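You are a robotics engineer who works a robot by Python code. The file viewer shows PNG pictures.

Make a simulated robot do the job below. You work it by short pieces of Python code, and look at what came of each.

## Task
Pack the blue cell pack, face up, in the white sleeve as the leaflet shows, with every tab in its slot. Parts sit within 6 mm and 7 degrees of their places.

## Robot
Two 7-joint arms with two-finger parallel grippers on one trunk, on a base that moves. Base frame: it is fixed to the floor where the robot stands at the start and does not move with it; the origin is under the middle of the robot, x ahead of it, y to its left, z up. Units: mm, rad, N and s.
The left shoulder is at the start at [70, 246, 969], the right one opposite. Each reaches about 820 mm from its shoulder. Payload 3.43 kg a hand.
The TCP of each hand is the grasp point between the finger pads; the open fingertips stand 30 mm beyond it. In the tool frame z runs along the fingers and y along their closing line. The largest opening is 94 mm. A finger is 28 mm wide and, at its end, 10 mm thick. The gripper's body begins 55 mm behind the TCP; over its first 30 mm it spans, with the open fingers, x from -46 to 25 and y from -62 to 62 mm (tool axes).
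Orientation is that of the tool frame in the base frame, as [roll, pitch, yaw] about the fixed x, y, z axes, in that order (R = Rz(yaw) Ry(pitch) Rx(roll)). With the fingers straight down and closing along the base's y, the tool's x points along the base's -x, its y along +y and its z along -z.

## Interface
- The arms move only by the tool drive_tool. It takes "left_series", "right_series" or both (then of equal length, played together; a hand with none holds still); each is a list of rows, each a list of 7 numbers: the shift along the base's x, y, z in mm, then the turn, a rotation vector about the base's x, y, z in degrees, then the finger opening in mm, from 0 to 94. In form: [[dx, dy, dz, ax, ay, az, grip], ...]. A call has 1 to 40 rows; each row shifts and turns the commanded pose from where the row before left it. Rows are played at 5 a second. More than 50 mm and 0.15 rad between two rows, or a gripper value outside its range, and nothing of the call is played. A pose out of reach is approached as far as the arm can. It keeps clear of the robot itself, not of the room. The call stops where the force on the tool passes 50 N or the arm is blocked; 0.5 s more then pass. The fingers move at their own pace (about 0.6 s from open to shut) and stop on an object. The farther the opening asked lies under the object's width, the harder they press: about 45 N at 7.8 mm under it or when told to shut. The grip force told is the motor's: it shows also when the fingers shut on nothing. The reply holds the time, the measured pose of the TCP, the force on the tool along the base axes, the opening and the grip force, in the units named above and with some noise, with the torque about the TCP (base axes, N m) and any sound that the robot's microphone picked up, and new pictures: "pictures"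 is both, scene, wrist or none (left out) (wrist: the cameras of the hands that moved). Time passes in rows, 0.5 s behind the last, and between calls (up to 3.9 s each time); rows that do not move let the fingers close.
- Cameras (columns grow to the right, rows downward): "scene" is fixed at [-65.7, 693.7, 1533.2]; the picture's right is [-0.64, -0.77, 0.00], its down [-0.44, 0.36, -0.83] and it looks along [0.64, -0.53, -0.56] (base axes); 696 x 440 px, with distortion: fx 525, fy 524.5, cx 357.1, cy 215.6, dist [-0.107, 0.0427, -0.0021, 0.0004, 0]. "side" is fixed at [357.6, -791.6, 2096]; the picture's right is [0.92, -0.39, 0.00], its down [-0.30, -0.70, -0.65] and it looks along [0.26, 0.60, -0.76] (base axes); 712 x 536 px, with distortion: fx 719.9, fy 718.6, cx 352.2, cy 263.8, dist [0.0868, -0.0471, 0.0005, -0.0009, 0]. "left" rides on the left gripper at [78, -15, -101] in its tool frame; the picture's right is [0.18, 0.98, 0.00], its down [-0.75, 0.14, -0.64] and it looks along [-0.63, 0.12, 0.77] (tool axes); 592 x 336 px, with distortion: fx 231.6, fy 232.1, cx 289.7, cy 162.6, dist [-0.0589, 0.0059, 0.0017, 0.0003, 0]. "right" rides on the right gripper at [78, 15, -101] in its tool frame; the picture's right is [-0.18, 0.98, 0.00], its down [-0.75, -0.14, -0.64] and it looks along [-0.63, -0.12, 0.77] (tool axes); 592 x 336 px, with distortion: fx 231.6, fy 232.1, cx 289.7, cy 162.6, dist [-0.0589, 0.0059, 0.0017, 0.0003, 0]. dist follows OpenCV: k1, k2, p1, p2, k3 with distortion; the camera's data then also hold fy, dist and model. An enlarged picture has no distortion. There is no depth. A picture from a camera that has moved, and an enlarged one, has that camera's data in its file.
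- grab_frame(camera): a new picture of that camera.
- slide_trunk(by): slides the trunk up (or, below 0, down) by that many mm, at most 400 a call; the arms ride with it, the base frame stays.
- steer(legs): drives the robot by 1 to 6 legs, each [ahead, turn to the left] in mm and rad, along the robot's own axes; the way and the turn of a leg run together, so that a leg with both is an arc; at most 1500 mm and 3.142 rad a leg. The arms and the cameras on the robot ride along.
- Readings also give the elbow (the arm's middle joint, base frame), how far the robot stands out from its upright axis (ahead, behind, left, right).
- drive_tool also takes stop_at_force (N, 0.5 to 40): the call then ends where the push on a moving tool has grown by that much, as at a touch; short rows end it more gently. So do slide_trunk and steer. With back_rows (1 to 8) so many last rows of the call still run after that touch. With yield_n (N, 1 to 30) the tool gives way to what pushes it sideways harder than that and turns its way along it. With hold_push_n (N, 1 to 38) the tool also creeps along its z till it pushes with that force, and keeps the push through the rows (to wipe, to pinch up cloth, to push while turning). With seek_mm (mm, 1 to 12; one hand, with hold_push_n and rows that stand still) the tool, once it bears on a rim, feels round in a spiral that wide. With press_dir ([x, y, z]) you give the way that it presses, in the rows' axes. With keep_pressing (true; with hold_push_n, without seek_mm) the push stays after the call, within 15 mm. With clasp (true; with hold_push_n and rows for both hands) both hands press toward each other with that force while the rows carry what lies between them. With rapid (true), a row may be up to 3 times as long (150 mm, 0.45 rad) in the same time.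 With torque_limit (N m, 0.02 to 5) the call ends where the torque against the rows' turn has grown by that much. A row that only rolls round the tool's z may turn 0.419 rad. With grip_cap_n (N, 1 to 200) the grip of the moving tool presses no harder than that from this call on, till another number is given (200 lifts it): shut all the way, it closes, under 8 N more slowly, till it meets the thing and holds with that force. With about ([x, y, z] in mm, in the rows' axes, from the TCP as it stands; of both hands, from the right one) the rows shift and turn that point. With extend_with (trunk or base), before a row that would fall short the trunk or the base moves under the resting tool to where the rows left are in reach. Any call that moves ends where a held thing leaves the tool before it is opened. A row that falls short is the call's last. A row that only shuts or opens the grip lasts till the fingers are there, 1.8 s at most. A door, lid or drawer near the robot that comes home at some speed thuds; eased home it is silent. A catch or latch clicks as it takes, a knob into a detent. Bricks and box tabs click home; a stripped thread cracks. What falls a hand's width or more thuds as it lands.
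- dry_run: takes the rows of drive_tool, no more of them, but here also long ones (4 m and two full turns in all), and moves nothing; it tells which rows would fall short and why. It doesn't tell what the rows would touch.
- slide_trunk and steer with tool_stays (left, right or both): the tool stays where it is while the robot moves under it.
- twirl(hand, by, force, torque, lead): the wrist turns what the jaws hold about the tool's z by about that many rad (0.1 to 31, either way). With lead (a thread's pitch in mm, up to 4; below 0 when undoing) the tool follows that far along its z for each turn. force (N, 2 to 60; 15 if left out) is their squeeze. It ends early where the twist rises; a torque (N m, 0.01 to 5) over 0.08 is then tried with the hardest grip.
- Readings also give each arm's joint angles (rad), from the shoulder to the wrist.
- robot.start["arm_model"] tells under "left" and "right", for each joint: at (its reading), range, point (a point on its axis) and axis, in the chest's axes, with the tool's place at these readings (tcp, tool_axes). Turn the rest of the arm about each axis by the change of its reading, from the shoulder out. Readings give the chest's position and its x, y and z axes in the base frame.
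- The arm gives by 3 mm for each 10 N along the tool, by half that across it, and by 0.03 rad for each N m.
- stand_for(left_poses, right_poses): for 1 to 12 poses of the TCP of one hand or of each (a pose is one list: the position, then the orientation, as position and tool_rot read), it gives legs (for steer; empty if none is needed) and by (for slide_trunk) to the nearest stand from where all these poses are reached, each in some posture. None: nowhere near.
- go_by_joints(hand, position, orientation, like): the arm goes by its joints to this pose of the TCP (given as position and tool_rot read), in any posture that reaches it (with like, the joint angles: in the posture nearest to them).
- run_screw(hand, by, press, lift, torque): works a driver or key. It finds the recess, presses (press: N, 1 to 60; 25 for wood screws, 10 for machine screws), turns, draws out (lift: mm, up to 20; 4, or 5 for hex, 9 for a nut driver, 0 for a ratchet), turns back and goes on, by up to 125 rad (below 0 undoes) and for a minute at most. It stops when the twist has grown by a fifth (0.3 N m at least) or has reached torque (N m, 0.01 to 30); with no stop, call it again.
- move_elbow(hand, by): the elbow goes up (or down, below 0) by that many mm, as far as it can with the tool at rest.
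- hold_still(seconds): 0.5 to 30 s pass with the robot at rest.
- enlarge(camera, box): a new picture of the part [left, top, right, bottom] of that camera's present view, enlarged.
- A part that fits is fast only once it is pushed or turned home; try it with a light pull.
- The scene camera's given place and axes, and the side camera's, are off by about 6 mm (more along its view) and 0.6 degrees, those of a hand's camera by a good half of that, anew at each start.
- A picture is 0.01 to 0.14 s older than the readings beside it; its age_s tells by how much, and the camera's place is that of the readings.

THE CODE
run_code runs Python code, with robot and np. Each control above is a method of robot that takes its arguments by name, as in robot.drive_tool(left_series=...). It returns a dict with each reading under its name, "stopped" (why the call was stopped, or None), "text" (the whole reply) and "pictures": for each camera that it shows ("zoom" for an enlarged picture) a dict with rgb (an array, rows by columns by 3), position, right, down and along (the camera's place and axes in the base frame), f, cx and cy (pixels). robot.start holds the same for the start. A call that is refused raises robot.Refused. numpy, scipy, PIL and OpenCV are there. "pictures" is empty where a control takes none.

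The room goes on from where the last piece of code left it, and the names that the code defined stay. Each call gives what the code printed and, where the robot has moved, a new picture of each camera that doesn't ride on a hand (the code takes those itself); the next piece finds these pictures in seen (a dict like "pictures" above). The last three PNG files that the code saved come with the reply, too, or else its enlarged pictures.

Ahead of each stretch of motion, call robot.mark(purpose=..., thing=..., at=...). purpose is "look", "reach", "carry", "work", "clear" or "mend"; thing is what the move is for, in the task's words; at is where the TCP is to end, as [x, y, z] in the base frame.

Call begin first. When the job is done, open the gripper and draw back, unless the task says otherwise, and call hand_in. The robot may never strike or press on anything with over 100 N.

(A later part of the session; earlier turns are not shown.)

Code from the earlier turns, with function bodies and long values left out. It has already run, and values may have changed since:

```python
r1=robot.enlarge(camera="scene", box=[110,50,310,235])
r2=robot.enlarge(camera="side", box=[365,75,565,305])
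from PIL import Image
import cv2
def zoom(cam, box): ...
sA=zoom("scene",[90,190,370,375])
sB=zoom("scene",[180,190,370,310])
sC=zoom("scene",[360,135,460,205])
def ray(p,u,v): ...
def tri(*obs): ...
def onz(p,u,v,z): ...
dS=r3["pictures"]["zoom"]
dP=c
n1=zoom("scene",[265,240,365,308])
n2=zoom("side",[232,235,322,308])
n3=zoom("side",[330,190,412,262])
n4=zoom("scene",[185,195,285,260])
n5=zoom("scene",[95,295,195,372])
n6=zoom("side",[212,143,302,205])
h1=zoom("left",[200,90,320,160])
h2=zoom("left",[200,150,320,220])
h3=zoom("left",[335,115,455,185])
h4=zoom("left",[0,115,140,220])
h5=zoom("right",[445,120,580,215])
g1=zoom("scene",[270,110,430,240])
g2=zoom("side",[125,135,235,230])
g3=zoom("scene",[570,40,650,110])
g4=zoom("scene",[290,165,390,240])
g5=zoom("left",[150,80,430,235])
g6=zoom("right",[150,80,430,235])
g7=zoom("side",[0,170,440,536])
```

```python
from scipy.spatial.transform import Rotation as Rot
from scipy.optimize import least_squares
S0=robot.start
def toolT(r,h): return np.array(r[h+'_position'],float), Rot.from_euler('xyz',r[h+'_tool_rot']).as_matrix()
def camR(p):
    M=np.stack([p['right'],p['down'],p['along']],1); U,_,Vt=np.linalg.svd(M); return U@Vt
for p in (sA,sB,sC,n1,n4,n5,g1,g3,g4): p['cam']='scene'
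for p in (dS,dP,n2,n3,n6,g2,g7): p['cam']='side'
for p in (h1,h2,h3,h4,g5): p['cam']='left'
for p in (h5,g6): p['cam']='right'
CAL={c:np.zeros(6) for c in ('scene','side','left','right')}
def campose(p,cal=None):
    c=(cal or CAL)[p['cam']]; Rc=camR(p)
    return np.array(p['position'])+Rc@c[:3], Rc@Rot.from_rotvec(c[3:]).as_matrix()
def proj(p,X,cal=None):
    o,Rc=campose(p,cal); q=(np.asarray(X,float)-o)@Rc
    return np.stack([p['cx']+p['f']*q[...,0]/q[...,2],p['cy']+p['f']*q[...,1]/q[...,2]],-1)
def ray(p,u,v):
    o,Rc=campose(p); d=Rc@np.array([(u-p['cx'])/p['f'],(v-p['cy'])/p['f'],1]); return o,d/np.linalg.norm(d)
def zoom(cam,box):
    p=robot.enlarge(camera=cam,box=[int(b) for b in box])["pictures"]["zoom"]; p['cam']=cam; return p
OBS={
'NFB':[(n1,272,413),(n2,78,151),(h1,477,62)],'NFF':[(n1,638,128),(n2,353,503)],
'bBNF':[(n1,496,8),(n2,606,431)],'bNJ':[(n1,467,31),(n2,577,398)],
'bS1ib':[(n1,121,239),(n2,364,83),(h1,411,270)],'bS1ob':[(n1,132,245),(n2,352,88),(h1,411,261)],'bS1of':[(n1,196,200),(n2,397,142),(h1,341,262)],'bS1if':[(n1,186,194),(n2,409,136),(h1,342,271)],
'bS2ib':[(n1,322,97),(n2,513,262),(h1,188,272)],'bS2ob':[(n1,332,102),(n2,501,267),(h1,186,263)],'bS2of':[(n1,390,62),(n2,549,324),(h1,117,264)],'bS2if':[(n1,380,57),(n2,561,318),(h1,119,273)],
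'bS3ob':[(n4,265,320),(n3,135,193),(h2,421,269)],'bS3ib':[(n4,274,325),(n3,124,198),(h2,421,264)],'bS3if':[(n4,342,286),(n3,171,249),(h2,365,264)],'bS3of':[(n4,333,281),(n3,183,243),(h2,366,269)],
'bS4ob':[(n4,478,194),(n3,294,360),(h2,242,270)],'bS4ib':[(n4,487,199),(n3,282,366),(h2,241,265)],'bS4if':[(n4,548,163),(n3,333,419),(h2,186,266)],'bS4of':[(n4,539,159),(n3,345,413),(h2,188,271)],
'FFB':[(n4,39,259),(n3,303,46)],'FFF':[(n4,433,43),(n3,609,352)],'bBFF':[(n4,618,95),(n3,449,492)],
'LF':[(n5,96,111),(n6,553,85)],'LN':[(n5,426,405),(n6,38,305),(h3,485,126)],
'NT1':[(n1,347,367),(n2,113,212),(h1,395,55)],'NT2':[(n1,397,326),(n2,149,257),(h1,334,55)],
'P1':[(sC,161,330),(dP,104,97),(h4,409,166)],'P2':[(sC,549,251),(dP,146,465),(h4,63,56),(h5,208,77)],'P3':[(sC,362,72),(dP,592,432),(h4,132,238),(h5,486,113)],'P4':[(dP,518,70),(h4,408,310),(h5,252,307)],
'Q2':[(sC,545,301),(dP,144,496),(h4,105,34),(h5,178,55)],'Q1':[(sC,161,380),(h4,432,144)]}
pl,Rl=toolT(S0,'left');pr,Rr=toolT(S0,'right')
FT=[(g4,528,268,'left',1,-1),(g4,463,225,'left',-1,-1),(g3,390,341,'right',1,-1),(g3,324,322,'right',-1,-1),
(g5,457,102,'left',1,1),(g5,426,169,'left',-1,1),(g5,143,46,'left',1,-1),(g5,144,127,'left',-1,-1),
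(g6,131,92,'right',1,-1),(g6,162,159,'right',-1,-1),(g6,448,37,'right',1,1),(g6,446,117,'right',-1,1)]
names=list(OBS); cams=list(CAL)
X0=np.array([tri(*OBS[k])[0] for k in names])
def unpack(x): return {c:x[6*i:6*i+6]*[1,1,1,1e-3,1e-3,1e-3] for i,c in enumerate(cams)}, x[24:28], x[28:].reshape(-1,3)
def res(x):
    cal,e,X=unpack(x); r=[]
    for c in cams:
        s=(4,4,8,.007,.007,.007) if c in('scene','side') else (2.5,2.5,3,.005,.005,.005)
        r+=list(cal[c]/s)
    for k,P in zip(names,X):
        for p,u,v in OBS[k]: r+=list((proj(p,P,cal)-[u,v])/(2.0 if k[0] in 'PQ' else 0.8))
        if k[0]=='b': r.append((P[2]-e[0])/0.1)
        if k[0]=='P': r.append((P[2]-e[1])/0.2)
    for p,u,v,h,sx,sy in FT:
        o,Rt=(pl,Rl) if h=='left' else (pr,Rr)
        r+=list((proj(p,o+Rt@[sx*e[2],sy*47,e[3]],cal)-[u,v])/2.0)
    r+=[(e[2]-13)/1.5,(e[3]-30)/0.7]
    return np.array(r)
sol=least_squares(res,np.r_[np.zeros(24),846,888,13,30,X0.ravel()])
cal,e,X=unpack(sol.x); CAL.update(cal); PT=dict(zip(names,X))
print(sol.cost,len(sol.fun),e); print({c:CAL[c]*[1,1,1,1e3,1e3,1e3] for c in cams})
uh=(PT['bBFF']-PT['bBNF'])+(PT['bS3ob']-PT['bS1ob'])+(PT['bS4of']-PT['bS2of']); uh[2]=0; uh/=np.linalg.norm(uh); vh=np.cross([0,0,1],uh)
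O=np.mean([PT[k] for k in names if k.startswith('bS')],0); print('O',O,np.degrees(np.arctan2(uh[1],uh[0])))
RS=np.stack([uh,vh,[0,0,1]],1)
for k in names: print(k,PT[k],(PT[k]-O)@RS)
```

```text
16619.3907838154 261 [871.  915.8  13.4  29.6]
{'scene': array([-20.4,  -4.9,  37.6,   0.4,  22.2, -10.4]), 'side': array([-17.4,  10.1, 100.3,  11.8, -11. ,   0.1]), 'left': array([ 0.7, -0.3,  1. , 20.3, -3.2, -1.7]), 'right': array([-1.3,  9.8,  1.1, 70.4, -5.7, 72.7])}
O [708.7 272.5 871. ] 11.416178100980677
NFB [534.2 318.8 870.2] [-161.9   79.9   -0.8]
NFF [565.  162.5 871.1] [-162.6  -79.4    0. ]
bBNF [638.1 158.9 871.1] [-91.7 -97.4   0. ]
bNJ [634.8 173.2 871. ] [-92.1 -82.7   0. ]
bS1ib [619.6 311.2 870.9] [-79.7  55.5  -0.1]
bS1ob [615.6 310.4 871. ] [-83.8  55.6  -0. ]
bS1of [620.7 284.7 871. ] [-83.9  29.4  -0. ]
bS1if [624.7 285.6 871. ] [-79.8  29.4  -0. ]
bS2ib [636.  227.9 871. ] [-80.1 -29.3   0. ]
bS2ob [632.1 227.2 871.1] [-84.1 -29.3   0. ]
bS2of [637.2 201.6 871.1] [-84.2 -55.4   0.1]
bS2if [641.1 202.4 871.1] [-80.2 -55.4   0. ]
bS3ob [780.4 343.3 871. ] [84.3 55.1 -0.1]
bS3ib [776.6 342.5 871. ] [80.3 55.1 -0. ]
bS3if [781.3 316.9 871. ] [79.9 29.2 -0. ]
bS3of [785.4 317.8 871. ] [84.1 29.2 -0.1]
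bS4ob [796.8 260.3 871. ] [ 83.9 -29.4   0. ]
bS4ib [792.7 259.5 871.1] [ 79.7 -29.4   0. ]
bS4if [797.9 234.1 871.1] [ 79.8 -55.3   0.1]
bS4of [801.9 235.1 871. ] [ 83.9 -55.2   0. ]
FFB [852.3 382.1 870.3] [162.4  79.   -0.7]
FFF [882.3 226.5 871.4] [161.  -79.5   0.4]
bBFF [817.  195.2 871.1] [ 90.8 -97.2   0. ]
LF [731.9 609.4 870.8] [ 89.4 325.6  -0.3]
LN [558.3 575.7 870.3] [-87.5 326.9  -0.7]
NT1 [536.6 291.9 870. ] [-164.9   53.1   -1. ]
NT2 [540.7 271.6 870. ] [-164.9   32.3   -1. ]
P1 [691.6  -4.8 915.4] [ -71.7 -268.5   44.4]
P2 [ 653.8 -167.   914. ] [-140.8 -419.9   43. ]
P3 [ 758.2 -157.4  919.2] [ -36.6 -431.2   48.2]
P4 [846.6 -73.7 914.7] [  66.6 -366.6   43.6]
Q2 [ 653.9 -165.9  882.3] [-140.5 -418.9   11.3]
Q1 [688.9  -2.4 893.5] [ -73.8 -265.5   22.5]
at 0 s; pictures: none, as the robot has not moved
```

```python
OBS['P3']=[(sC,362,72),(dP,592,432),(h4,132,238)]; OBS['P1'].append((h5,486,113))
sol=least_squares(res,np.r_[np.zeros(24),846,888,13,30,X0.ravel()],loss='soft_l1',f_scale=2)
cal,e,X=unpack(sol.x); CAL.update(cal); PT=dict(zip(names,X))
print(sol.cost,len(sol.fun),e); print({c:CAL[c]*[1,1,1,1e3,1e3,1e3] for c in cams})
C=np.linalg.inv(sol.jac.T@sol.jac); print('sd',np.sqrt(np.diag(C))[24:40])
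uh=(PT['bBFF']-PT['bBNF'])+(PT['bS3ob']-PT['bS1ob'])+(PT['bS4of']-PT['bS2of']); uh[2]=0; uh/=np.linalg.norm(uh); vh=np.cross([0,0,1],uh)
O=np.mean([PT[k] for k in names if k.startswith('bS')],0); print('O',O,np.degrees(np.arctan2(uh[1],uh[0])))
RS=np.stack([uh,vh,[0,0,1]],1)
for k in names: print(k,PT[k],(PT[k]-O)@RS)
def ortho(p,u0,u1,v0,v1,z=0,s=3):
    U,V=np.meshgrid(np.arange(u0,u1,1/s),np.arange(v1,v0,-1/s))
    W=O+U[...,None]*uh+V[...,None]*vh+[0,0,z]
    m=proj(p,W).astype(np.float32)
    return cv2.remap(p['rgb'],m[...,0],m[...,1],cv2.INTER_CUBIC)
from scipy.signal import find_peaks
from scipy.ndimage import gaussian_filter1d as gf
for nm,p,u0,u1 in(('h1',h1,-180,-92),('n2',n2,-180,-92),('n1',n1,-180,-92),('n3',n3,92,180),('n4',n4,92,180)):
    g=ortho(p,u0,u1,-25,25,s=5).mean((0,2)); d=gf(g,5)-gf(g,25)
    print(nm,u0+find_peaks(-d,height=.6)[0]/5)
for nm,p in(('dS',dS),('sA',sA),('h2',h2),('n6',n6)):
    g=ortho(p,0,70,70,370,s=5).mean((1,2)); d=gf(g,5)-gf(g,25)
    print(nm,370-find_peaks(-d,height=.9)[0]/5)
zt=O[2]-3
for nm,p,u,v in(('edge',n1,342,440),('edge',n1,695,98),('edge',n2,0,166),('edge',n2,356,538),('edge',dP,0,343),('edge',dP,186,538),('leaf',n3,357,21),('leaf',n3,711,368),('leaf',sA,247,91)):
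    P=onz(p,u,v,zt); print(nm,P,(P-O)@RS)
a1=r1['pictures']['zoom'];a1['cam']='scene';a2=r2['pictures']['zoom'];a2['cam']='side'
for o in(((a1,135,131),(a2,266,20)),((a1,478,19),(a2,577,259))):
    P,e_=tri(*o); print('leaf top',P,e_,(P-O)@RS)
for o in(((sA,214,128),(dS,422,115)),((sA,85,197),(dS,422,115)),((sA,85,197),(dS,354,28))):
    P,e_=tri(*o); print('tray',P,e_,(P-O)@RS)
```

```text
22.90539408704938 261 [851.3 892.3  13.5  29.7]
{'scene': array([-4.5, -2.3, -1.4,  1.8,  0.3, -3.7]), 'side': array([-2.7, -1.2, -5.8,  0.7, -0.3, -5.9]), 'left': array([-1. , -3.7,  3.8, -0.7,  1.2, -4.2]), 'right': array([ 0.3, -1.1,  3.1, -0.2,  5.7, -0.7])}
sd [1.2 1.2 0.2 0.7 0.7 0.5 1.2 0.8 0.5 1.2 0.9 0.5 1.2 0.9 0.5 1.2]
O [737.5 274.  851.3] 11.43618689668854
NFB [548.4 321.9 851.3] [-175.9   84.5    0. ]
NFF [582.3 156.5 851. ] [-175.5  -84.4   -0.3]
bBNF [661.3 152.8 851.3] [ -98.7 -103.6   -0. ]
bNJ [657.6 168.  851.3] [-99.3 -88.   -0. ]
bS1ib [640.8 314.5 851.3] [-86.8  58.9  -0. ]
bS1ob [636.4 313.6 851.3] [-91.3  58.9   0. ]
bS1of [641.9 286.4 851.3] [-91.2  31.2   0. ]
bS1if [646.3 287.3 851.3] [-86.8  31.2   0. ]
bS2ib [658.7 226.2 851.3] [-86.7 -31.2  -0. ]
bS2ob [654.4 225.4 851.3] [-91.  -31.1   0. ]
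bS2of [660.  198.3 851.3] [-91.  -58.8   0. ]
bS2if [664.3 199.1 851.3] [-86.6 -58.8  -0. ]
bS3ob [815.1 349.7 851.3] [91.1 58.9 -0. ]
bS3ib [810.9 348.9 851.3] [86.8 58.8 -0. ]
bS3if [816.1 321.7 851.3] [86.5 31.2 -0. ]
bS3of [820.5 322.6 851.3] [91.  31.2 -0. ]
bS4ob [833.1 261.3 851.3] [ 91.2 -31.3   0. ]
bS4ib [828.7 260.5 851.3] [ 86.7 -31.3   0. ]
bS4if [834.4 233.5 851.3] [ 86.9 -58.9   0. ]
bS4of [838.7 234.4 851.3] [ 91.4 -58.8  -0. ]
FFB [893.  391.6 850.8] [175.7  84.4  -0.5]
FFF [926.4 225.8 851.3] [175.6 -84.7  -0. ]
bBFF [855.3 192.1 851.3] [  99.2 -103.6   -0. ]
LF [762.3 633.2 850.9] [ 95.5 347.2  -0.4]
LN [574.1 595.  850.9] [-96.5 347.   -0.4]
NT1 [551.  293.5 850.9] [-178.9   56.1   -0.4]
NT2 [555.6 272.  850.8] [-178.7   34.1   -0.5]
P1 [721.8 -22.  892.3] [ -74.1 -287.    41. ]
P2 [ 669.4 -179.2  892.3] [-156.6 -430.7   41. ]
P3 [ 827.4 -231.2  892.3] [ -12.1 -512.9   41. ]
P4 [879.7 -74.3 892.3] [  70.3 -369.6   41. ]
Q2 [ 669.3 -179.4  869.7] [-156.8 -430.8   18.4]
Q1 [720.4 -21.2 870.7] [ -75.3 -285.9   19.4]
h1 [-177.4 -158.4 -144.4 -133.8 -120.  -112.6  -99.6]
n2 [-177.4 -158.4 -144.4 -133.6 -120.  -112.4  -99.4]
n1 [-177.  -157.8 -144.  -133.4 -119.4 -112.   -99. ]
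n3 [ 98.6 114.4 121.4 132.4 143.4 161.6 177.4]
n4 [ 98.8 114.6 121.8 132.4 143.4 161.8 178.4]
dS [352.4 311.8 128.8  91.4]
sA [351.8 312.  128.8  91. ]
h2 [143.6 128.   90.6]
n6 [351.8 311.2 135.2]
edge [529.3 310.9 848.3] [-196.7   77.5   -3. ]
edge [584.7 130.  848.3] [-178.3 -110.8   -3. ]
edge [524.4 328.  848.3] [-198.2   95.2   -3. ]
edge [579.4 145.8 848.3] [-180.4  -94.2   -3. ]
edge [650.2 -85.6 848.3] [-156.9 -335.1   -3. ]
edge [ 681.8 -191.1  848.3] [-146.8 -444.8   -3. ]
leaf [915.8 398.1 848.3] [199.3  86.4  -3. ]
leaf [954.7 209.6 848.3] [ 200.2 -106.2   -3. ]
leaf [920.8 395.  848.3] [203.6  82.2  -3. ]
leaf top [1061.2  428.3 1113. ] [0.1, 0.1] [347.9  87.1 261.7]
leaf top [1149.8   18.2 1113.9] [0.2, 0.2] [ 353.4 -332.4  262.6]
tray [832.3 456.9 884.8] [1.1, 1.1] [129.2 160.5  33.5]
tray [878.2 555.6 811.5] [21.4, 21.4] [193.7 248.2 -39.8]
tray [819.1 576.  881.3] [1.8, 1.8] [139.9 279.9  30. ]
at 0 s; pictures: none, as the robot has not moved
```

```python
AM=robot.start['arm_model']
def fk(h,q,full=False):
    m=AM[h]; R=np.eye(3); t=np.zeros(3); pts=[]
    for i in range(7):
        a=np.array(m['axis'][i]); a=a/np.linalg.norm(a); p=np.array(m['point'][i]); pts.append(R@p+t)
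        th=q[i]-m['at'][i]; K=np.array([[0,-a[2],a[1]],[a[2],0,-a[0]],[-a[1],a[0],0]])
        Ri=np.eye(3)+np.sin(th)*K+(1-np.cos(th))*K@K
        t=t+R@(p-Ri@p); R=R@Ri
    P=R@np.array(m['tcp'])+t; T=R@np.array(m['tool_axes']).T
    return (P,T,np.array(pts)) if full else (P,T)
def ik(h,P,T,q0=None):
    rg=np.array(AM[h]['range']); mid=rg.mean(1); half=(rg[:,1]-rg[:,0])/2
    q0=np.clip(AM[h]['at'] if q0 is None else q0,rg[:,0]+.02,rg[:,1]-.02)
    def f(q):
        p,t=fk(h,q); return np.r_[p-P,200*Rot.from_matrix(t@T.T).as_rotvec(),1.0*((q-mid)/half)**3]
    s=least_squares(f,q0,bounds=(rg[:,0],rg[:,1]),max_nfev=60)
    return s.x,np.linalg.norm(s.fun[:6]),np.min(np.minimum(s.x-rg[:,0],rg[:,1]-s.x))
def W(u,v,z): return O+RS@np.array([u,v,z],float)
def Sv(P): return (np.asarray(P,float)-O)@RS
def ori(camdeg,tu=0,tv=0):
    # fingers down, tool +x (camera) toward camdeg in sleeve axes; body leans tu deg toward +u, tv deg toward +v
    c,s=np.cos(np.radians(camdeg)),np.sin(np.radians(camdeg))
    x=np.array([c,s,0]);z=np.array([0,0,-1.]);T=np.stack([x,np.cross(z,x),z],1)
    return RS@Rot.from_rotvec(np.radians([-tv,tu,0])).as_matrix()@T
KP={'left':[('near',W(-131,0,30),ori(90,-4)),('nearroll',W(-80,0,45),ori(90)),('far',W(131,0,30),ori(90,4)),('farup',W(80,0,130),ori(90)),('pack',W(-122,-347,55),ori(150)),('place',W(0,97,35),ori(90)),('lid',W(0,300,30),ori(180,0,4)),('lidtop',W(0,90,230),ori(180,0,40)),('front',W(0,-80,50),ori(180))],
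'right':[('hold',W(0,-90,33),ori(-90,0,-30)),('pack',W(41,-448,55),ori(-30)),('place',W(0,-97,35),ori(-90))]}
def evalst(x,y,hd,dz,KP=KP):
    Rc=Rot.from_euler('z',hd).as_matrix(); c=np.array([x,y,968.7+dz])
    for h in KP:
        q=None
        for nm,P,T in KP[h]:
            q,e,mg=ik(h,Rc.T@(P-c),Rc.T@T,q)
            el=Sv(c+Rc@fk(h,q,True)[2][3])
            print(h,nm,np.round(q,2).tolist(),'err %.1f margin %.2f'%(e,mg),'elbow',el)
for st in((294,29,.2,0),(294,29,.2,120),(294,29,.2,220)):
    print(st); evalst(*st)
```

```text
(294, 29, 0.2, 0)
left near [2.49, 0.89, 1.03, 2.33, -0.61, -1.62, 0.16] err 0.1 margin 0.18 elbow [-278.6  303.9  267.5]
left nearroll [2.19, 0.87, 1.28, 2.09, -0.54, -1.87, 0.19] err 0.0 margin 0.42 elbow [-237.7  296.3  231.2]
left far [2.07, 0.28, 0.94, 1.01, -0.3, -1.85, -0.45] err 0.0 margin 0.68 elbow [-154.6  151.8  237.3]
left farup [2.27, 0.42, 1.06, 1.25, -0.27, -1.99, -0.24] err 0.0 margin 0.69 elbow [-194.6  189.7  283.9]
left pack [2.08, -0.29, 1.47, 1.23, -0.45, -1.84, 1.54] err 0.0 margin 0.11 elbow [-177.5  -15.8  247.4]
left place [2.18, 0.97, 1.15, 1.84, -0.61, -1.92, -0.15] err 0.0 margin 0.68 elbow [-253.1  317.2  213.7]
left lid [2.14, 1.33, 1.18, 1.6, -0.63, -2.13, 1.0] err 0.0 margin 0.73 elbow [-325.9  368.4  160.6]
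left lidtop [2.24, 1.03, 1.42, 1.48, 0.01, -2.0, 1.32] err 0.0 margin 0.73 elbow [-274.7  328.1  221.1]
left front [2.2, 0.46, 1.17, 1.66, -0.49, -1.74, 1.59] err 0.0 margin 0.77 elbow [-186.4  198.   266.9]
right hold [2.39, 0.17, 0.82, 1.63, -0.02, -0.88, -0.67] err 0.0 margin 0.57 elbow [-201.9 -425.9  315.7]
right pack [2.29, 0.9, 0.97, 1.62, -0.54, -1.89, -1.43] err 0.0 margin 0.67 elbow [-252.9 -610.   236.7]
right place [2.05, 0.09, 1.3, 1.36, -0.51, -1.77, 0.16] err 0.0 margin 0.49 elbow [-151.1 -396.3  244. ]
(294, 29, 0.2, 120)
left near [2.72, 0.29, 0.43, 2.39, -0.73, -0.66, -0.3] err 0.0 margin 0.12 elbow [-273.1  164.1  482.6]
left nearroll [2.44, 0.59, 0.66, 2.17, -0.78, -1.13, -0.17] err 0.0 margin 0.35 elbow [-233.2  239.2  414. ]
left far [1.91, 0.28, 0.85, 1.08, -0.47, -1.53, -0.56] err 0.0 margin 0.68 elbow [-139.1  152.5  315. ]
left farup [2.09, 0.51, 1.06, 1.44, -0.57, -1.7, -0.28] err 0.0 margin 0.87 elbow [-176.6  213.2  357.6]
left pack [1.75, -0.28, 1.44, 1.33, -0.83, -1.74, 1.59] err 0.0 margin 0.12 elbow [-147.   -14.1  281.6]
left place [1.99, 0.98, 1.04, 1.9, -0.93, -1.59, -0.26] err 0.0 margin 0.62 elbow [-240.1  320.   297.9]
left lid [2.03, 1.35, 1.0, 1.65, -0.9, -1.7, 0.77] err 0.0 margin 0.86 elbow [-328.   371.4  261.5]
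left lidtop [2.07, 1.2, 1.36, 1.73, -0.24, -1.7, 1.08] err 0.0 margin 0.79 elbow [-294.1  353.2  295.6]
left front [2.02, 0.44, 1.06, 1.74, -0.78, -1.45, 1.54] err 0.0 margin 0.77 elbow [-162.   195.5  343.1]
right hold [2.22, 0.07, 0.69, 1.66, -0.03, -0.59, -0.91] err 0.0 margin 0.47 elbow [-167.9 -399.4  394. ]
right pack [2.2, 0.88, 0.78, 1.7, -0.78, -1.5, -1.58] err 0.0 margin 0.77 elbow [-238.8 -608.8  337.5]
right place [1.87, 0.08, 1.19, 1.43, -0.77, -1.52, 0.11] err 0.0 margin 0.48 elbow [-132.  -393.3  312.1]
(294, 29, 0.2, 220)
left near [2.35, 0.22, 0.4, 2.31, -1.36, -0.51, 0.15] err 0.0 margin 0.20 elbow [-191.4  145.8  518.3]
left nearroll [2.16, 0.52, 0.62, 2.11, -1.11, -0.94, -0.07] err 0.0 margin 0.40 elbow [-184.8  224.3  461.8]
left far [1.68, 0.26, 0.92, 0.99, -0.66, -1.41, -0.6] err 0.0 margin 0.67 elbow [-127.6  147.2  350.3]
left farup [1.94, 0.5, 1.0, 1.47, -0.77, -1.47, -0.34] err 0.0 margin 0.91 elbow [-160.4  212.5  418.8]
left pack [1.42, -0.29, 1.44, 1.28, -1.16, -1.73, 1.59] err 0.0 margin 0.12 elbow [-147.9  -15.4  291.7]
left place [1.85, 0.9, 0.91, 1.83, -1.15, -1.3, -0.34] err 0.0 margin 0.68 elbow [-216.8  305.5  374.1]
left lid [1.93, 1.25, 0.79, 1.58, -1.01, -1.32, 0.6] err 0.0 margin 0.93 elbow [-302.4  362.5  356.9]
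left lidtop [1.94, 1.25, 1.25, 1.82, -0.41, -1.46, 0.86] err 0.0 margin 0.70 elbow [-301.2  360.5  371.3]
left front [1.84, 0.39, 0.97, 1.69, -1.0, -1.25, 1.52] err 0.0 margin 0.79 elbow [-142.   181.3  396. ]
right hold [1.94, 0.05, 0.69, 1.56, -0.27, -0.45, -0.91] err 0.0 margin 0.46 elbow [-134.8 -395.2  422.1]
right pack [2.06, 0.78, 0.63, 1.66, -0.9, -1.17, -1.69] err 0.0 margin 0.85 elbow [-209.1 -589.1  419. ]
right place [1.7, 0.02, 1.08, 1.36, -0.94, -1.33, 0.05] err 0.0 margin 0.42 elbow [-123.9 -377.8  361.3]
at 0 s; pictures: none, as the robot has not moved
```

```python
for st in((275,14,.1,0),(280,20,.14,-30),(275,0,0,0)):
    print(st); evalst(*st)
def pose6(P,T): return [float(a) for a in np.r_[P,Rot.from_matrix(T).as_euler('xyz')]]
print(robot.stand_for(left_poses=[pose6(P,T) for _,P,T in KP['left']],right_poses=[pose6(P,T) for _,P,T in KP['right']])['text'])
z=zoom('scene',[330,200,696,440])
```

```text
(275, 14, 0.1, 0)
left near [2.24, 1.14, 1.25, 2.36, -0.62, -1.91, 0.33] err 0.0 margin 0.15 elbow [-265.2  312.7  201.4]
left nearroll [2.19, 1.03, 1.26, 2.12, -0.54, -1.96, 0.22] err 0.0 margin 0.39 elbow [-242.2  293.   211.3]
left far [2.09, 0.43, 0.9, 1.06, -0.33, -1.85, -0.46] err 0.0 margin 0.83 elbow [-156.2  148.5  237.8]
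left farup [2.3, 0.56, 1.02, 1.28, -0.29, -2.02, -0.23] err 0.0 margin 0.67 elbow [-195.7  187.   278.4]
left pack [2.09, -0.13, 1.42, 1.34, -0.45, -1.81, 1.54] err 0.0 margin 0.27 elbow [-170.3  -14.8  254.4]
left place [2.18, 1.12, 1.16, 1.85, -0.62, -2.01, -0.12] err 0.0 margin 0.67 elbow [-257.3  310.3  193.4]
left lid [2.1, 1.45, 1.27, 1.56, -0.64, -2.24, 1.02] err 0.0 margin 0.63 elbow [-324.3  351.9  141.6]
left lidtop [2.25, 1.15, 1.43, 1.47, 0.0, -2.09, 1.38] err 0.0 margin 0.71 elbow [-271.1  314.6  205.9]
left front [2.21, 0.61, 1.13, 1.71, -0.52, -1.78, 1.61] err 0.0 margin 0.76 elbow [-187.7  197.9  258.3]
right hold [2.19, 0.06, 1.01, 1.38, -0.15, -1.04, -0.56] err 0.0 margin 0.46 elbow [-215.  -431.3  274.2]
right pack [2.18, 0.64, 1.02, 1.39, -0.49, -1.84, -1.53] err 0.0 margin 0.78 elbow [-264.4 -587.4  247.3]
right place [1.96, -0.14, 1.36, 1.06, -0.51, -1.88, 0.07] err 0.0 margin 0.26 elbow [-190.6 -373.4  220.1]
(280, 20, 0.14, -30)
left near [2.56, 0.98, 1.02, 2.3, -0.51, -1.76, 0.18] err 0.1 margin 0.21 elbow [-288.4  303.   231.3]
left nearroll [2.24, 0.94, 1.29, 2.06, -0.45, -2.0, 0.23] err 0.0 margin 0.46 elbow [-244.5  290.7  201.2]
left far [2.1, 0.34, 0.95, 0.97, -0.26, -1.95, -0.42] err 0.0 margin 0.75 elbow [-159.1  143.7  213.6]
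left farup [2.34, 0.45, 1.0, 1.18, -0.18, -2.07, -0.24] err 0.0 margin 0.63 elbow [-201.4  174.2  263.9]
left pack [2.15, -0.2, 1.45, 1.23, -0.36, -1.88, 1.53] err 0.0 margin 0.20 elbow [-185.   -17.3  235.5]
left place [2.23, 1.03, 1.16, 1.8, -0.53, -2.04, -0.11] err 0.0 margin 0.72 elbow [-257.4  308.7  184.3]
left lid [2.21, 1.36, 1.2, 1.53, -0.55, -2.28, 1.07] err 0.0 margin 0.58 elbow [-321.   355.8  130.8]
left lidtop [2.3, 1.04, 1.42, 1.37, 0.08, -2.13, 1.4] err 0.0 margin 0.67 elbow [-268.3  309.4  198.6]
left front [2.25, 0.53, 1.16, 1.64, -0.43, -1.83, 1.6] err 0.0 margin 0.72 elbow [-194.5  193.7  243.1]
right hold [2.38, 0.06, 0.86, 1.44, 0.1, -1.03, -0.67] err 0.0 margin 0.46 elbow [-228.6 -415.5  283.5]
right pack [2.3, 0.69, 0.95, 1.43, -0.42, -1.89, -1.51] err 0.0 margin 0.67 elbow [-265.  -585.5  233.6]
right place [2.05, -0.06, 1.34, 1.13, -0.42, -1.89, 0.1] err 0.0 margin 0.34 elbow [-183.4 -378.1  214.3]
(275, 0, 0, 0)
left near [2.97, -0.4, -0.28, 2.24, 0.92, -1.23, -1.64] err 60.1 margin 0.00 elbow [-337.8  -67.5  378.1]
left nearroll [2.97, -0.4, -0.27, 2.11, 0.87, -1.3, -1.51] err 25.2 margin 0.00 elbow [-337.8  -67.7  378. ]
left far [2.39, 0.32, 0.26, 1.22, 0.05, -1.56, -0.79] err 0.0 margin 0.57 elbow [-168.2   91.6  301.1]
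left farup [2.42, 0.74, 0.91, 1.41, -0.31, -2.02, -0.21] err 0.0 margin 0.55 elbow [-192.5  191.6  277.9]
left pack [2.13, 0.05, 1.36, 1.51, -0.45, -1.75, 1.58] err 0.0 margin 0.45 elbow [-149.2  -13.   267.4]
left place [2.16, 1.35, 1.23, 1.92, -0.61, -2.18, -0.04] err 0.0 margin 0.59 elbow [-255.3  305.1  160.1]
left lid [1.92, 1.63, 1.52, 1.59, -0.63, -2.37, 1.06] err 0.0 margin 0.49 elbow [-320.2  333.2  120.5]
left lidtop [2.27, 1.32, 1.5, 1.52, 0.02, -2.23, 1.51] err 0.0 margin 0.63 elbow [-258.4  302.3  180.9]
left front [2.23, 0.82, 1.13, 1.83, -0.55, -1.86, 1.69] err 0.0 margin 0.69 elbow [-176.8  205.5  240.7]
right hold [2.07, -0.09, 1.15, 1.18, -0.22, -1.16, -0.5] err 0.0 margin 0.31 elbow [-225.3 -429.9  242.9]
right pack [2.11, 0.43, 1.08, 1.23, -0.45, -1.84, -1.57] err 0.0 margin 0.83 elbow [-269.6 -575.5  245.8]
right place [1.91, -0.38, 1.43, 0.76, -0.52, -1.97, 0.01] err 0.0 margin 0.02 elbow [-221.1 -348.3  198.4]
legs: [[0.0, 0.197], [382.4, 0.0], [0.0, -0.197]]
by: -100.0
at 0 s; pictures: scene, side, 036_zoom.png
```

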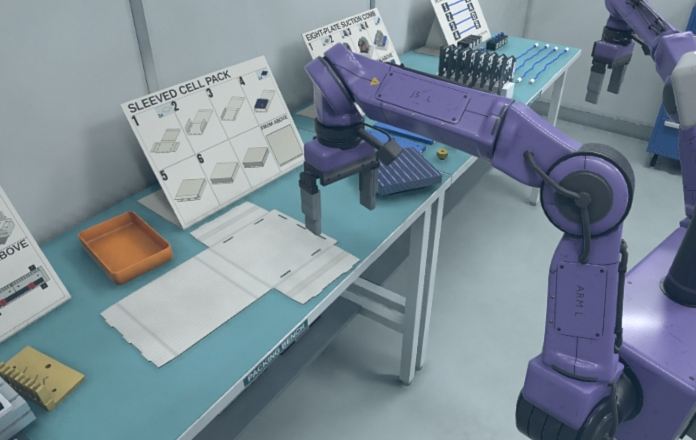

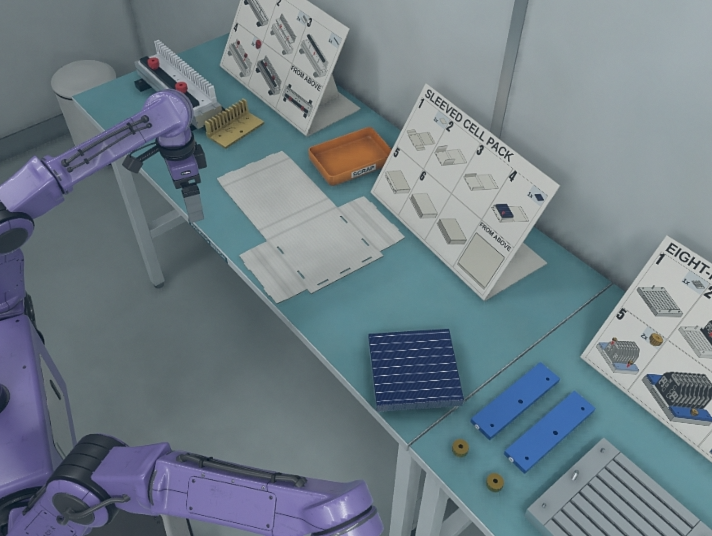

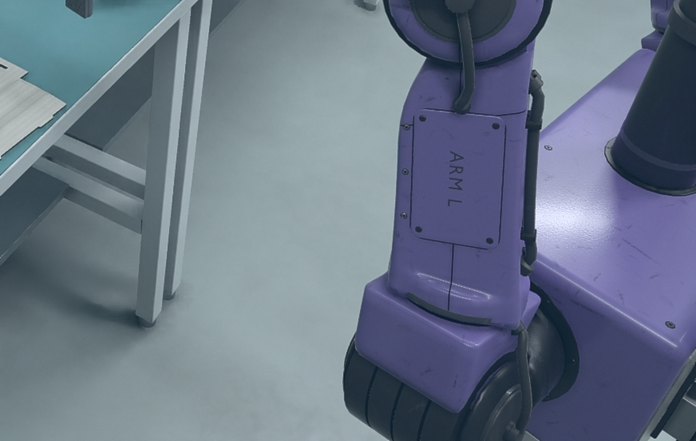

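```python
def show(r,hands=('left','right')):
    print('stopped:',r['stopped'],'t',r['time_s'])
    for h in hands:
        if h+'_position' in r:
            print(h,'uvz',Sv(r[h+'_position']),'F',np.array(r[h+'_ft_force'])@RS,'M',np.round(np.array(r[h+'_moment'])@RS,2).tolist(),'w',r[h+'_gripper_width'],'g',r[h+'_grasp_force'],'q',np.round(r[h+'_joint angles'],2).tolist())
robot.mark(purpose="reach",thing="white sleeve",at=[695,375,1110])
r=robot.steer(legs=[[280,0.14]]); print(r['text']); show(r); last=r
```

```text
time_s: 2.6
left_position: [700.6, 372.6, 1110.1]
left_tool_rot: [3.14, 0.001, -3.007]
left_ft_force: [0.1, -0.2, 0.5]
left_moment: [-0.05, 0.02, -0.01]
left_gripper_width: 94.0
left_grasp_force: 0.1
left_joint angles: [2.96, -0.222, -0.384, 1.396, 0.949, -2.03, 0.347]
left_elbow: [401.8, 231.4, 1246.0]
right_position: [810.6, -414.0, 1110.8]
right_tool_rot: [-3.14, 0.0, -3.005]
right_ft_force: [-0.2, -0.1, 0.1]
right_moment: [-0.02, 0.01, 0.06]
right_gripper_width: 94.0
right_grasp_force: 0.0
right_joint angles: [2.693, 0.115, -0.747, 0.986, 0.979, -2.164, 0.066]
right_elbow: [529.9, -249.4, 1215.0]
trunk travel left (down, up): [-549.0, 291.0]
robot x, y, heading: [280.6, 17.9, 0.133]
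stands out: [519.0, 272.0, 355.0, 563.0]
chest position: [281.3, 19.2, 968.4]
chest axes: [[0.9908, 0.1357, 0.0004], [-0.1357, 0.9908, 0.0], [-0.0004, -0.0001, 1.0]]
stopped: None t 2.6
left uvz [-16.6 104.  258.8] F [ 0.1 -0.2  0.5] M [-0.05, 0.03, -0.01] w 94.0 g 0.1 q [2.96, -0.22, -0.38, 1.4, 0.95, -2.03, 0.35]
right uvz [ -64.8 -688.8  259.5] F [-0.2 -0.1  0.1] M [-0.02, 0.01, 0.06] w 94.0 g 0.0 q [2.69, 0.12, -0.75, 0.99, 0.98, -2.16, 0.07]
at 3 s; pictures: scene, side
```

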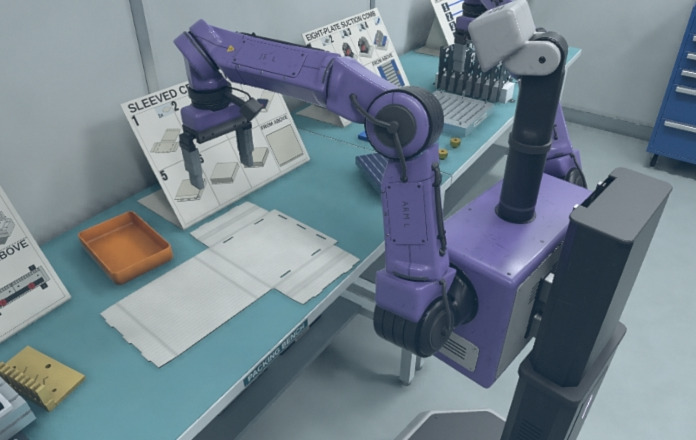

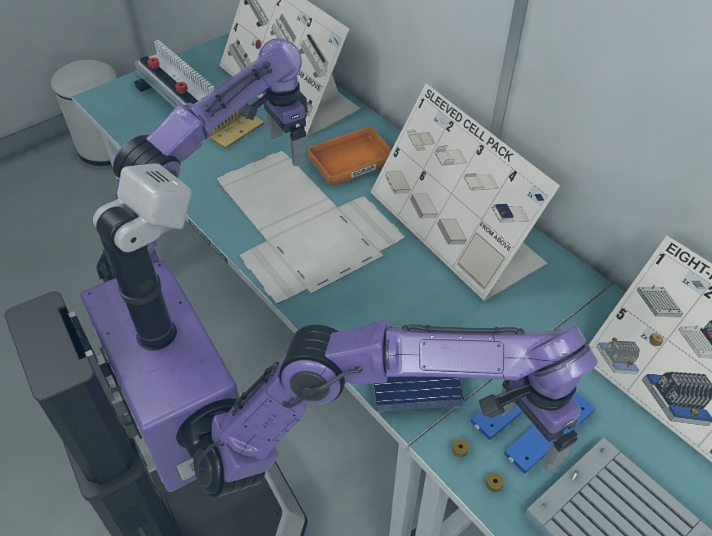

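```python
from scipy.interpolate import PchipInterpolator, CubicSpline
def cur(h,r=None):
    r=r or last; P,T=toolT(r,h); return P,T,float(r[h+'_gripper_width'])
def sample(wps,n,ease=True,ts=None):
    P=np.array([w[0] for w in wps]); T0=wps[0][1]
    rv=np.array([Rot.from_matrix(w[1]@T0.T).as_rotvec() for w in wps]); g=np.array([w[2] for w in wps],float)
    if ts is None:
        d=np.maximum(np.linalg.norm(np.diff(P,axis=0),axis=1),200*np.linalg.norm(np.diff(rv,axis=0),axis=1))+1e-3
        ts=np.r_[0,np.cumsum(d)]/d.sum()
    t=np.arange(n+1)/n
    if ease: t=0.25*t+0.75*(0.5-0.5*np.cos(np.pi*t))
    f=PchipInterpolator(ts,np.c_[(P-O)@RS,rv,g])(t)
    return [(W(*a[:3]),Rot.from_rotvec(a[3:6]).as_matrix()@T0,a[6]) for a in f]
def rows(ps):
    return [[float(x) for x in np.r_[b[0]-a[0],np.degrees(Rot.from_matrix(b[1]@a[1].T).as_rotvec()),np.clip(b[2],0,94)]] for a,b in zip(ps[:-1],ps[1:])]
def mx(rw): a=np.array(rw); return round(np.linalg.norm(a[:,:3],axis=1).max(),1),round(np.radians(np.linalg.norm(a[:,3:6],axis=1).max()),3)
def tip(uvz,T,off,w): return (W(*uvz)-T@np.array(off,float),T,w)
TH=ori(-90,0,-25)
hold=lambda z,v=-78: tip((0,v,z),TH,(14,0,30),36)
def fin(side,s,z,w=94,tilt=0,which='o',v=0):
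    # pad tip corner of outer/inner finger at s (outward from crease 1), z above the base's top face
    T=ori(90,side*tilt); sg=side if which=='o' else -side
    return tip((side*(99.2+s),v,z),T,(0,sg*w/2,30),w)
pR=sample([cur('right'),(W(-15,-230,140),ori(-105,0,-20),45),hold(10)],22)
pL=sample([cur('left'),fin(-1,82,14,94,4)],22)
rl,rr=rows(pL),rows(pR); print(mx(rl),mx(rr))
d=robot.dry_run(left_series=rl,right_series=rr); print(d['text']); print(d.keys())
```

```text
(np.float64(17.1), np.float64(0.098)) (np.float64(42.3), np.float64(0.123))
left hand would fall short: row 4, 5, 6, 7, 8, 9, 10, 11, 12, 13, 14, 15, 16, 17, 18, 19, 20, 21, 22 (row 4: the arm would meet the robot's body; short by 8.0 mm and 0.052 rad; another posture of the arm reaches the last pose; with extend_with the robot looks for a place from which the rows are in reach)
dict_keys(['stopped', 'text', 'left hand would fall short', 'pictures'])
at 3 s; pictures: scene, side
```

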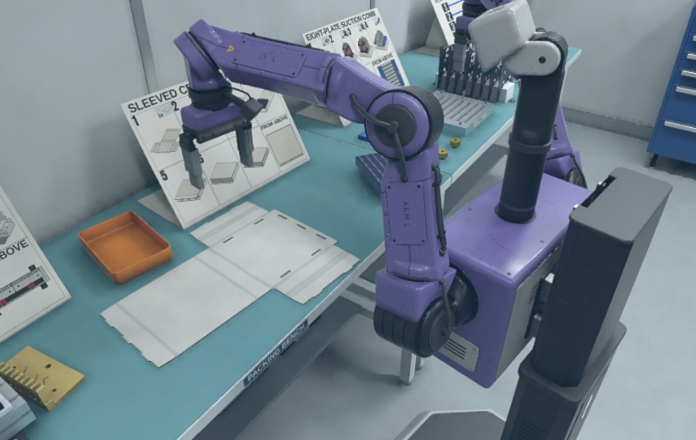

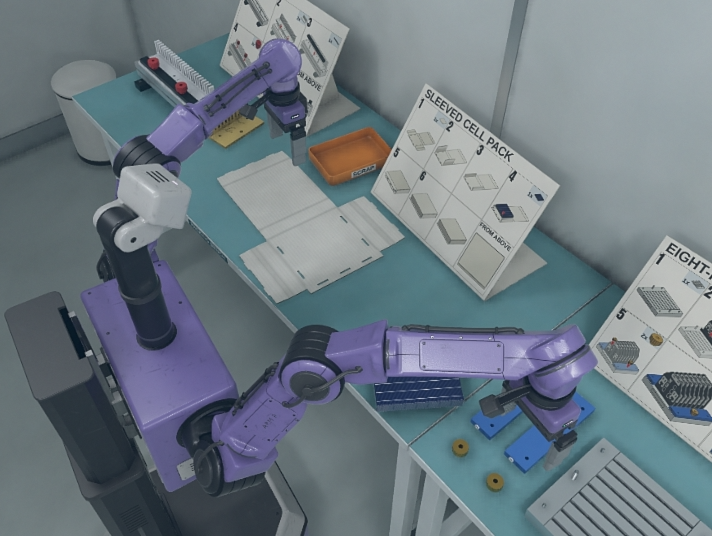

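```python
def chest(r=None):
    r=r or last; return np.array(r['chest position']),np.array(r['chest axes']).T
def ikw(h,P,T,q0):
    c,Rc=chest(); return ik(h,Rc.T@(P-c),Rc.T@T,q0)
def jpath(h,q1):
    c,Rc=chest(); q0=np.array(last[h+'_joint angles'])
    for t in np.linspace(0,1,9):
        P,T,pts=fk(h,q0+(q1-q0)*t,True); print(round(t,2),'tip',Sv(c+Rc@(P+30*T[:,2])),'wrist',Sv(c+Rc@pts[5]),'elbow',Sv(c+Rc@pts[3]))
PL,TL,_=fin(-1,82,60,94,4)
qL,e_,mg=ikw('left',PL,TL,[2.4,1.0,1.1,2.3,-.55,-1.8,.2]); print(np.round(qL,2).tolist(),e_,mg); jpath('left',qL)
seq=[cur('right'),(W(-15,-230,140),ori(-105,0,-20),45),hold(0),hold(80),(W(41,-448,120),ori(-30),70),(W(41,-448,55),ori(-30),70),(W(41,-448,100),ori(-30),70),(W(0,-97,100),ori(-90),70),(W(0,-97,35),ori(-90),70)]
print(robot.dry_run(right_series=rows(seq))['text'])
PR,TR,_=hold(60)
qR,e_,mg=ikw('right',PR,TR,[2.2,.1,1.0,1.4,-.15,-1.0,-.6]); print(np.round(qR,2).tolist(),e_,mg); jpath('right',qR)
```

```text
[2.27, 1.05, 1.42, 2.26, -0.38, -2.07, 0.41] 0.0037548677713249066 0.24851171214837064
0.0 tip [-16.  103.8 228.4] wrist [-15.9 103.5 448.4] elbow [-337.5   24.5  392.4]
0.12 tip [-35.1  84.7 143.2] wrist [ 24.1  90.1 355. ] elbow [-308.8   62.1  388.4]
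0.25 tip [-67.   60.7  83.3] wrist [ 34.7  58.8 278.4] elbow [-283.5   99.8  377.6]
0.38 tip [-100.8   37.9   46.7] wrist [ 22.6  20.6 228. ] elbow [-262.9  137.5  360.7]
0.5 tip [-128.7   19.2   28.2] wrist [ -3.8 -13.7 206.4] elbow [-248.   174.9  338.8]
0.62 tip [-146.2    5.5   22.9] wrist [-37.4 -35.5 209.6] elbow [-240.1  211.5  313. ]
0.75 tip [-152.    -3.4   27.4] wrist [-73.5 -39.8 229.7] elbow [-239.9  246.7  284.2]
0.88 tip [-147.1   -6.2   40.9] wrist [-110.7  -26.6  256.9] elbow [-248.1  279.8  253.9]
1.0 tip [-134.3    0.    63.3] wrist [-149.6   -0.   282.7] elbow [-265.1  309.7  223.4]
every row is in reach
[2.06, 0.14, 1.37, 1.32, -0.44, -1.42, -0.14] 0.010664126848348544 0.5421746908626834
0.0 tip [ -62.  -688.8  230.6] wrist [ -62.4 -688.6  450.6] elbow [-303.9 -471.6  365. ]
0.12 tip [ -12.7 -633.   168.9] wrist [   8.6 -634.7  387.9] elbow [-280.3 -467.7  351.1]
0.25 tip [  23.1 -566.1  111. ] wrist [  59.9 -565.9  327.9] elbow [-259.4 -462.6  336.4]
0.38 tip [  45.4 -489.7   60.8] wrist [  90.1 -487.1  276.2] elbow [-241.3 -457.   321.1]
0.5 tip [  55.1 -405.9   22.4] wrist [  99.5 -404.2  237.9] elbow [-225.9 -451.3  305.9]
0.62 tip [  53.5 -317.2    0.1] wrist [  90.8 -323.6  216.8] elbow [-212.9 -446.   291. ]
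0.75 tip [  42.2 -227.1   -2.2] wrist [  68.  -252.   214.9] elbow [-202.1 -441.7  276.6]
0.88 tip [  23.4 -140.9   19.1] wrist [  35.9 -195.3  231.9] elbow [-193.1 -438.9  262.7]
1.0 tip [  0.1 -65.3  65.9] wrist [   0.  -158.4  265.3] elbow [-185.5 -437.7  249. ]
at 3 s; pictures: scene, side
```

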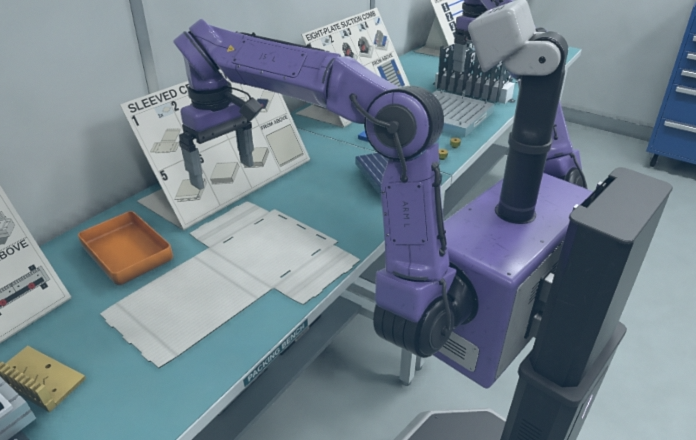

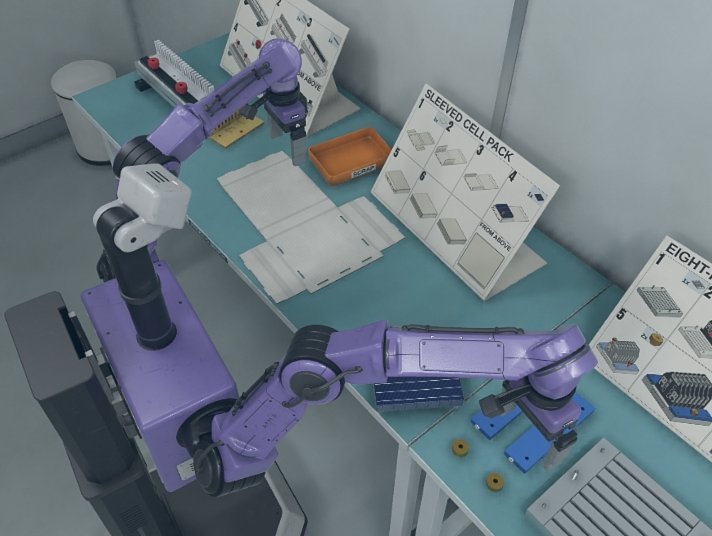

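```python
def mark(p,t,P): robot.mark(purpose=p,thing=t,at=[round(float(a),1) for a in P])
PL,TL,_=fin(-1,82,100,94,4)
qL,e_,mg=ikw('left',PL,TL,[2.5,.9,1.0,2.2,-.4,-1.8,.2]); print(np.round(qL,2).tolist()); jpath('left',qL)
mark("reach","near side flap of the white sleeve",PL)
p6=pose6(PL,TL)
r=robot.go_by_joints(hand="left",position=p6[:3],orientation=p6[3:],like=[float(a) for a in qL]); show(r); last=r
print(Sv(PL), r['chest position'])
pR=sample([cur('right'),(W(-15,-230,140),ori(-105,0,-20),45),hold(8)],22)
pL=sample([cur('left'),fin(-1,82,12,94,4)],22)
rl,rr=rows(pL),rows(pR); print(mx(rl),mx(rr))
print(robot.dry_run(left_series=rl,right_series=rr)['text'])
```

```text
[2.34, 1.01, 1.45, 2.18, -0.23, -2.18, 0.45]
0.0 tip [-16.  103.8 228.4] wrist [-15.9 103.5 448.4] elbow [-337.5   24.5  392.4]
0.12 tip [-34.4  80.2 149.9] wrist [ 22.4  86.9 362.3] elbow [-311.3   60.7  389.3]
0.25 tip [-64.5  53.   96.2] wrist [ 33.4  54.  293.3] elbow [-288.2   97.2  380. ]
0.38 tip [-96.5  28.4  65.2] wrist [ 22.9  15.1 249.6] elbow [-269.2  133.6  365.3]
0.5 tip [-123.1    9.2   52. ] wrist [ -1.8 -19.1 233.3] elbow [-255.4  169.8  346.1]
0.62 tip [-140.4   -3.6   51.5] wrist [-34.3 -40.4 240.7] elbow [-247.6  205.6  323. ]
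0.75 tip [-147.1  -10.2   60.7] wrist [-70.4 -43.8 264.1] elbow [-246.6  240.2  296.9]
0.88 tip [-144.1   -9.7   78. ] wrist [-108.8  -29.1  294.3] elbow [-253.1  273.1  268.6]
1.0 tip [-134.3    0.   103.3] wrist [-149.6   -0.   322.7] elbow [-267.4  303.1  239.2]
stopped: None t 5.5
left uvz [-137.4   -1.2  132.2] F [ 0.1 -0.3  0.6] M [-0.04, -0.01, -0.03] w 94.0 g 0.1 q [2.38, 1.01, 1.41, 2.18, -0.24, -2.15, 0.42]
right uvz [ -64.3 -688.8  259.2] F [-0.2 -0.5 -0.4] M [0.01, -0.0, 0.01] w 94.0 g 0.1 q [2.69, 0.12, -0.75, 0.99, 0.98, -2.16, 0.07]
[-136.4    0.   133.2] [281.5, 19.4, 968.5]
(np.float64(5.6), np.float64(0.0)) (np.float64(42.3), np.float64(0.123))
every row is in reach
at 6 s; pictures: scene, side
```

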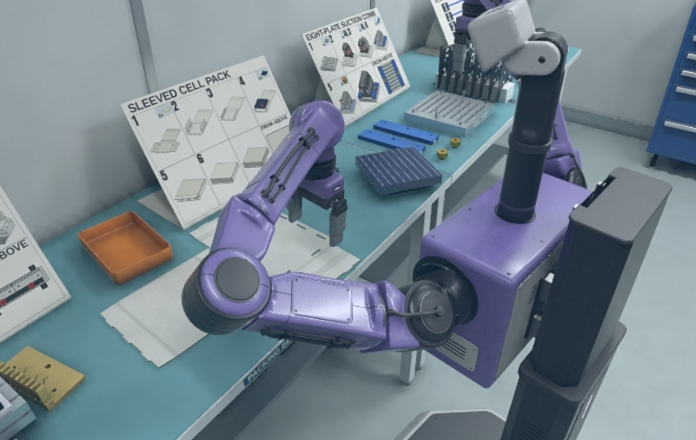

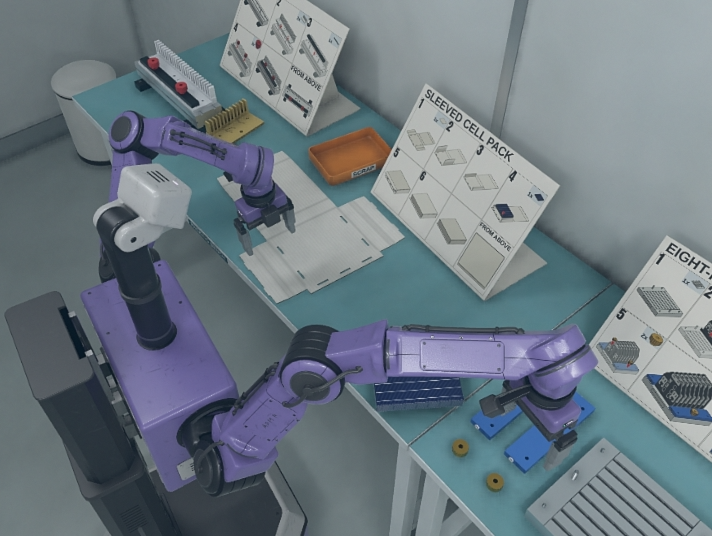

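```python
pk2=zoom('scene',[345,135,455,205])
Lc1=zoom('left',[100,0,500,230]); Lc1r=last
CMD={}
def drive(L=None,R=None,**kw):
    global last
    a={}
    if L is not None: a['left_series']=rows(L); CMD['left']=L[-1]
    if R is not None: a['right_series']=rows(R); CMD['right']=R[-1]
    r=robot.drive_tool(**a,**kw); last={**last,**r}; show(r)
    ex=[l for l in r['text'].split('\n') if not l.startswith(('left_','right_','time_s','trunk','robot x','stands','chest'))]
    if ex: print('>>',ex)
    return r
mark("reach","base of the white sleeve",pR[-1][0])
r=drive(pL,pR); print(Sv(pL[-1][0]),Sv(pR[-1][0]))
def overlay(p,name,pts=None,lines=(),sc=2):
    im=cv2.resize(p['rgb'],None,fx=sc,fy=sc,interpolation=cv2.INTER_CUBIC).copy()
    f=lambda X: tuple(int(round(a)) for a in (proj(p,X)+.5)*sc-.5)
    o,Rc=campose(p)
    for X in (pts if pts is not None else []):
        if (X-o)@Rc[:,2]>10: cv2.circle(im,f(X),2,(255,0,0),-1)
    for l in lines:
        for a,b in zip(l[:-1],l[1:]): cv2.line(im,f(a),f(b),(255,200,0),1,cv2.LINE_AA)
    Image.fromarray(im).save(name)
def tips(h,r=None):
    P,T,w=cur(h,r); return [P+T@[sx*13.5,sy*w/2,30] for sx in(1,-1) for sy in(1,-1)]
Lc2=zoom('left',[100,0,500,230]);Rc2=zoom('right',[0,0,592,336])
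overlay(Lc1,'a.png',list(PT.values()));overlay(Lc2,'b.png',list(PT.values())+tips('left'));overlay(Rc2,'c.png',list(PT.values())+tips('left')+tips('right'))
```

```text
stopped: None t 10.4
left uvz [-136.7    1.7   45.1] F [ 0.5  0.9 -0.6] M [0.0, 0.02, 0.01] w 94.0 g 0.1 q [2.2, 1.09, 1.35, 2.34, -0.56, -1.95, 0.36]
right uvz [  1.4 -76.7  41.9] F [-0.   1.3  0. ] M [0.01, 0.03, -0.01] w 37.2 g 0.1 q [2.52, -0.23, 0.6, 1.38, 0.54, -1.08, -0.88]
>> ["left joints allow a turn about the tool's z of: [4.014, -3.142]", "right joints allow a turn about the tool's z of: [0.175, -3.316]"]
[-136.4    0.    45.2] [ -0.  -78.   41.1]
at 10 s; pictures: scene, side, a.png, b.png, c.png
```

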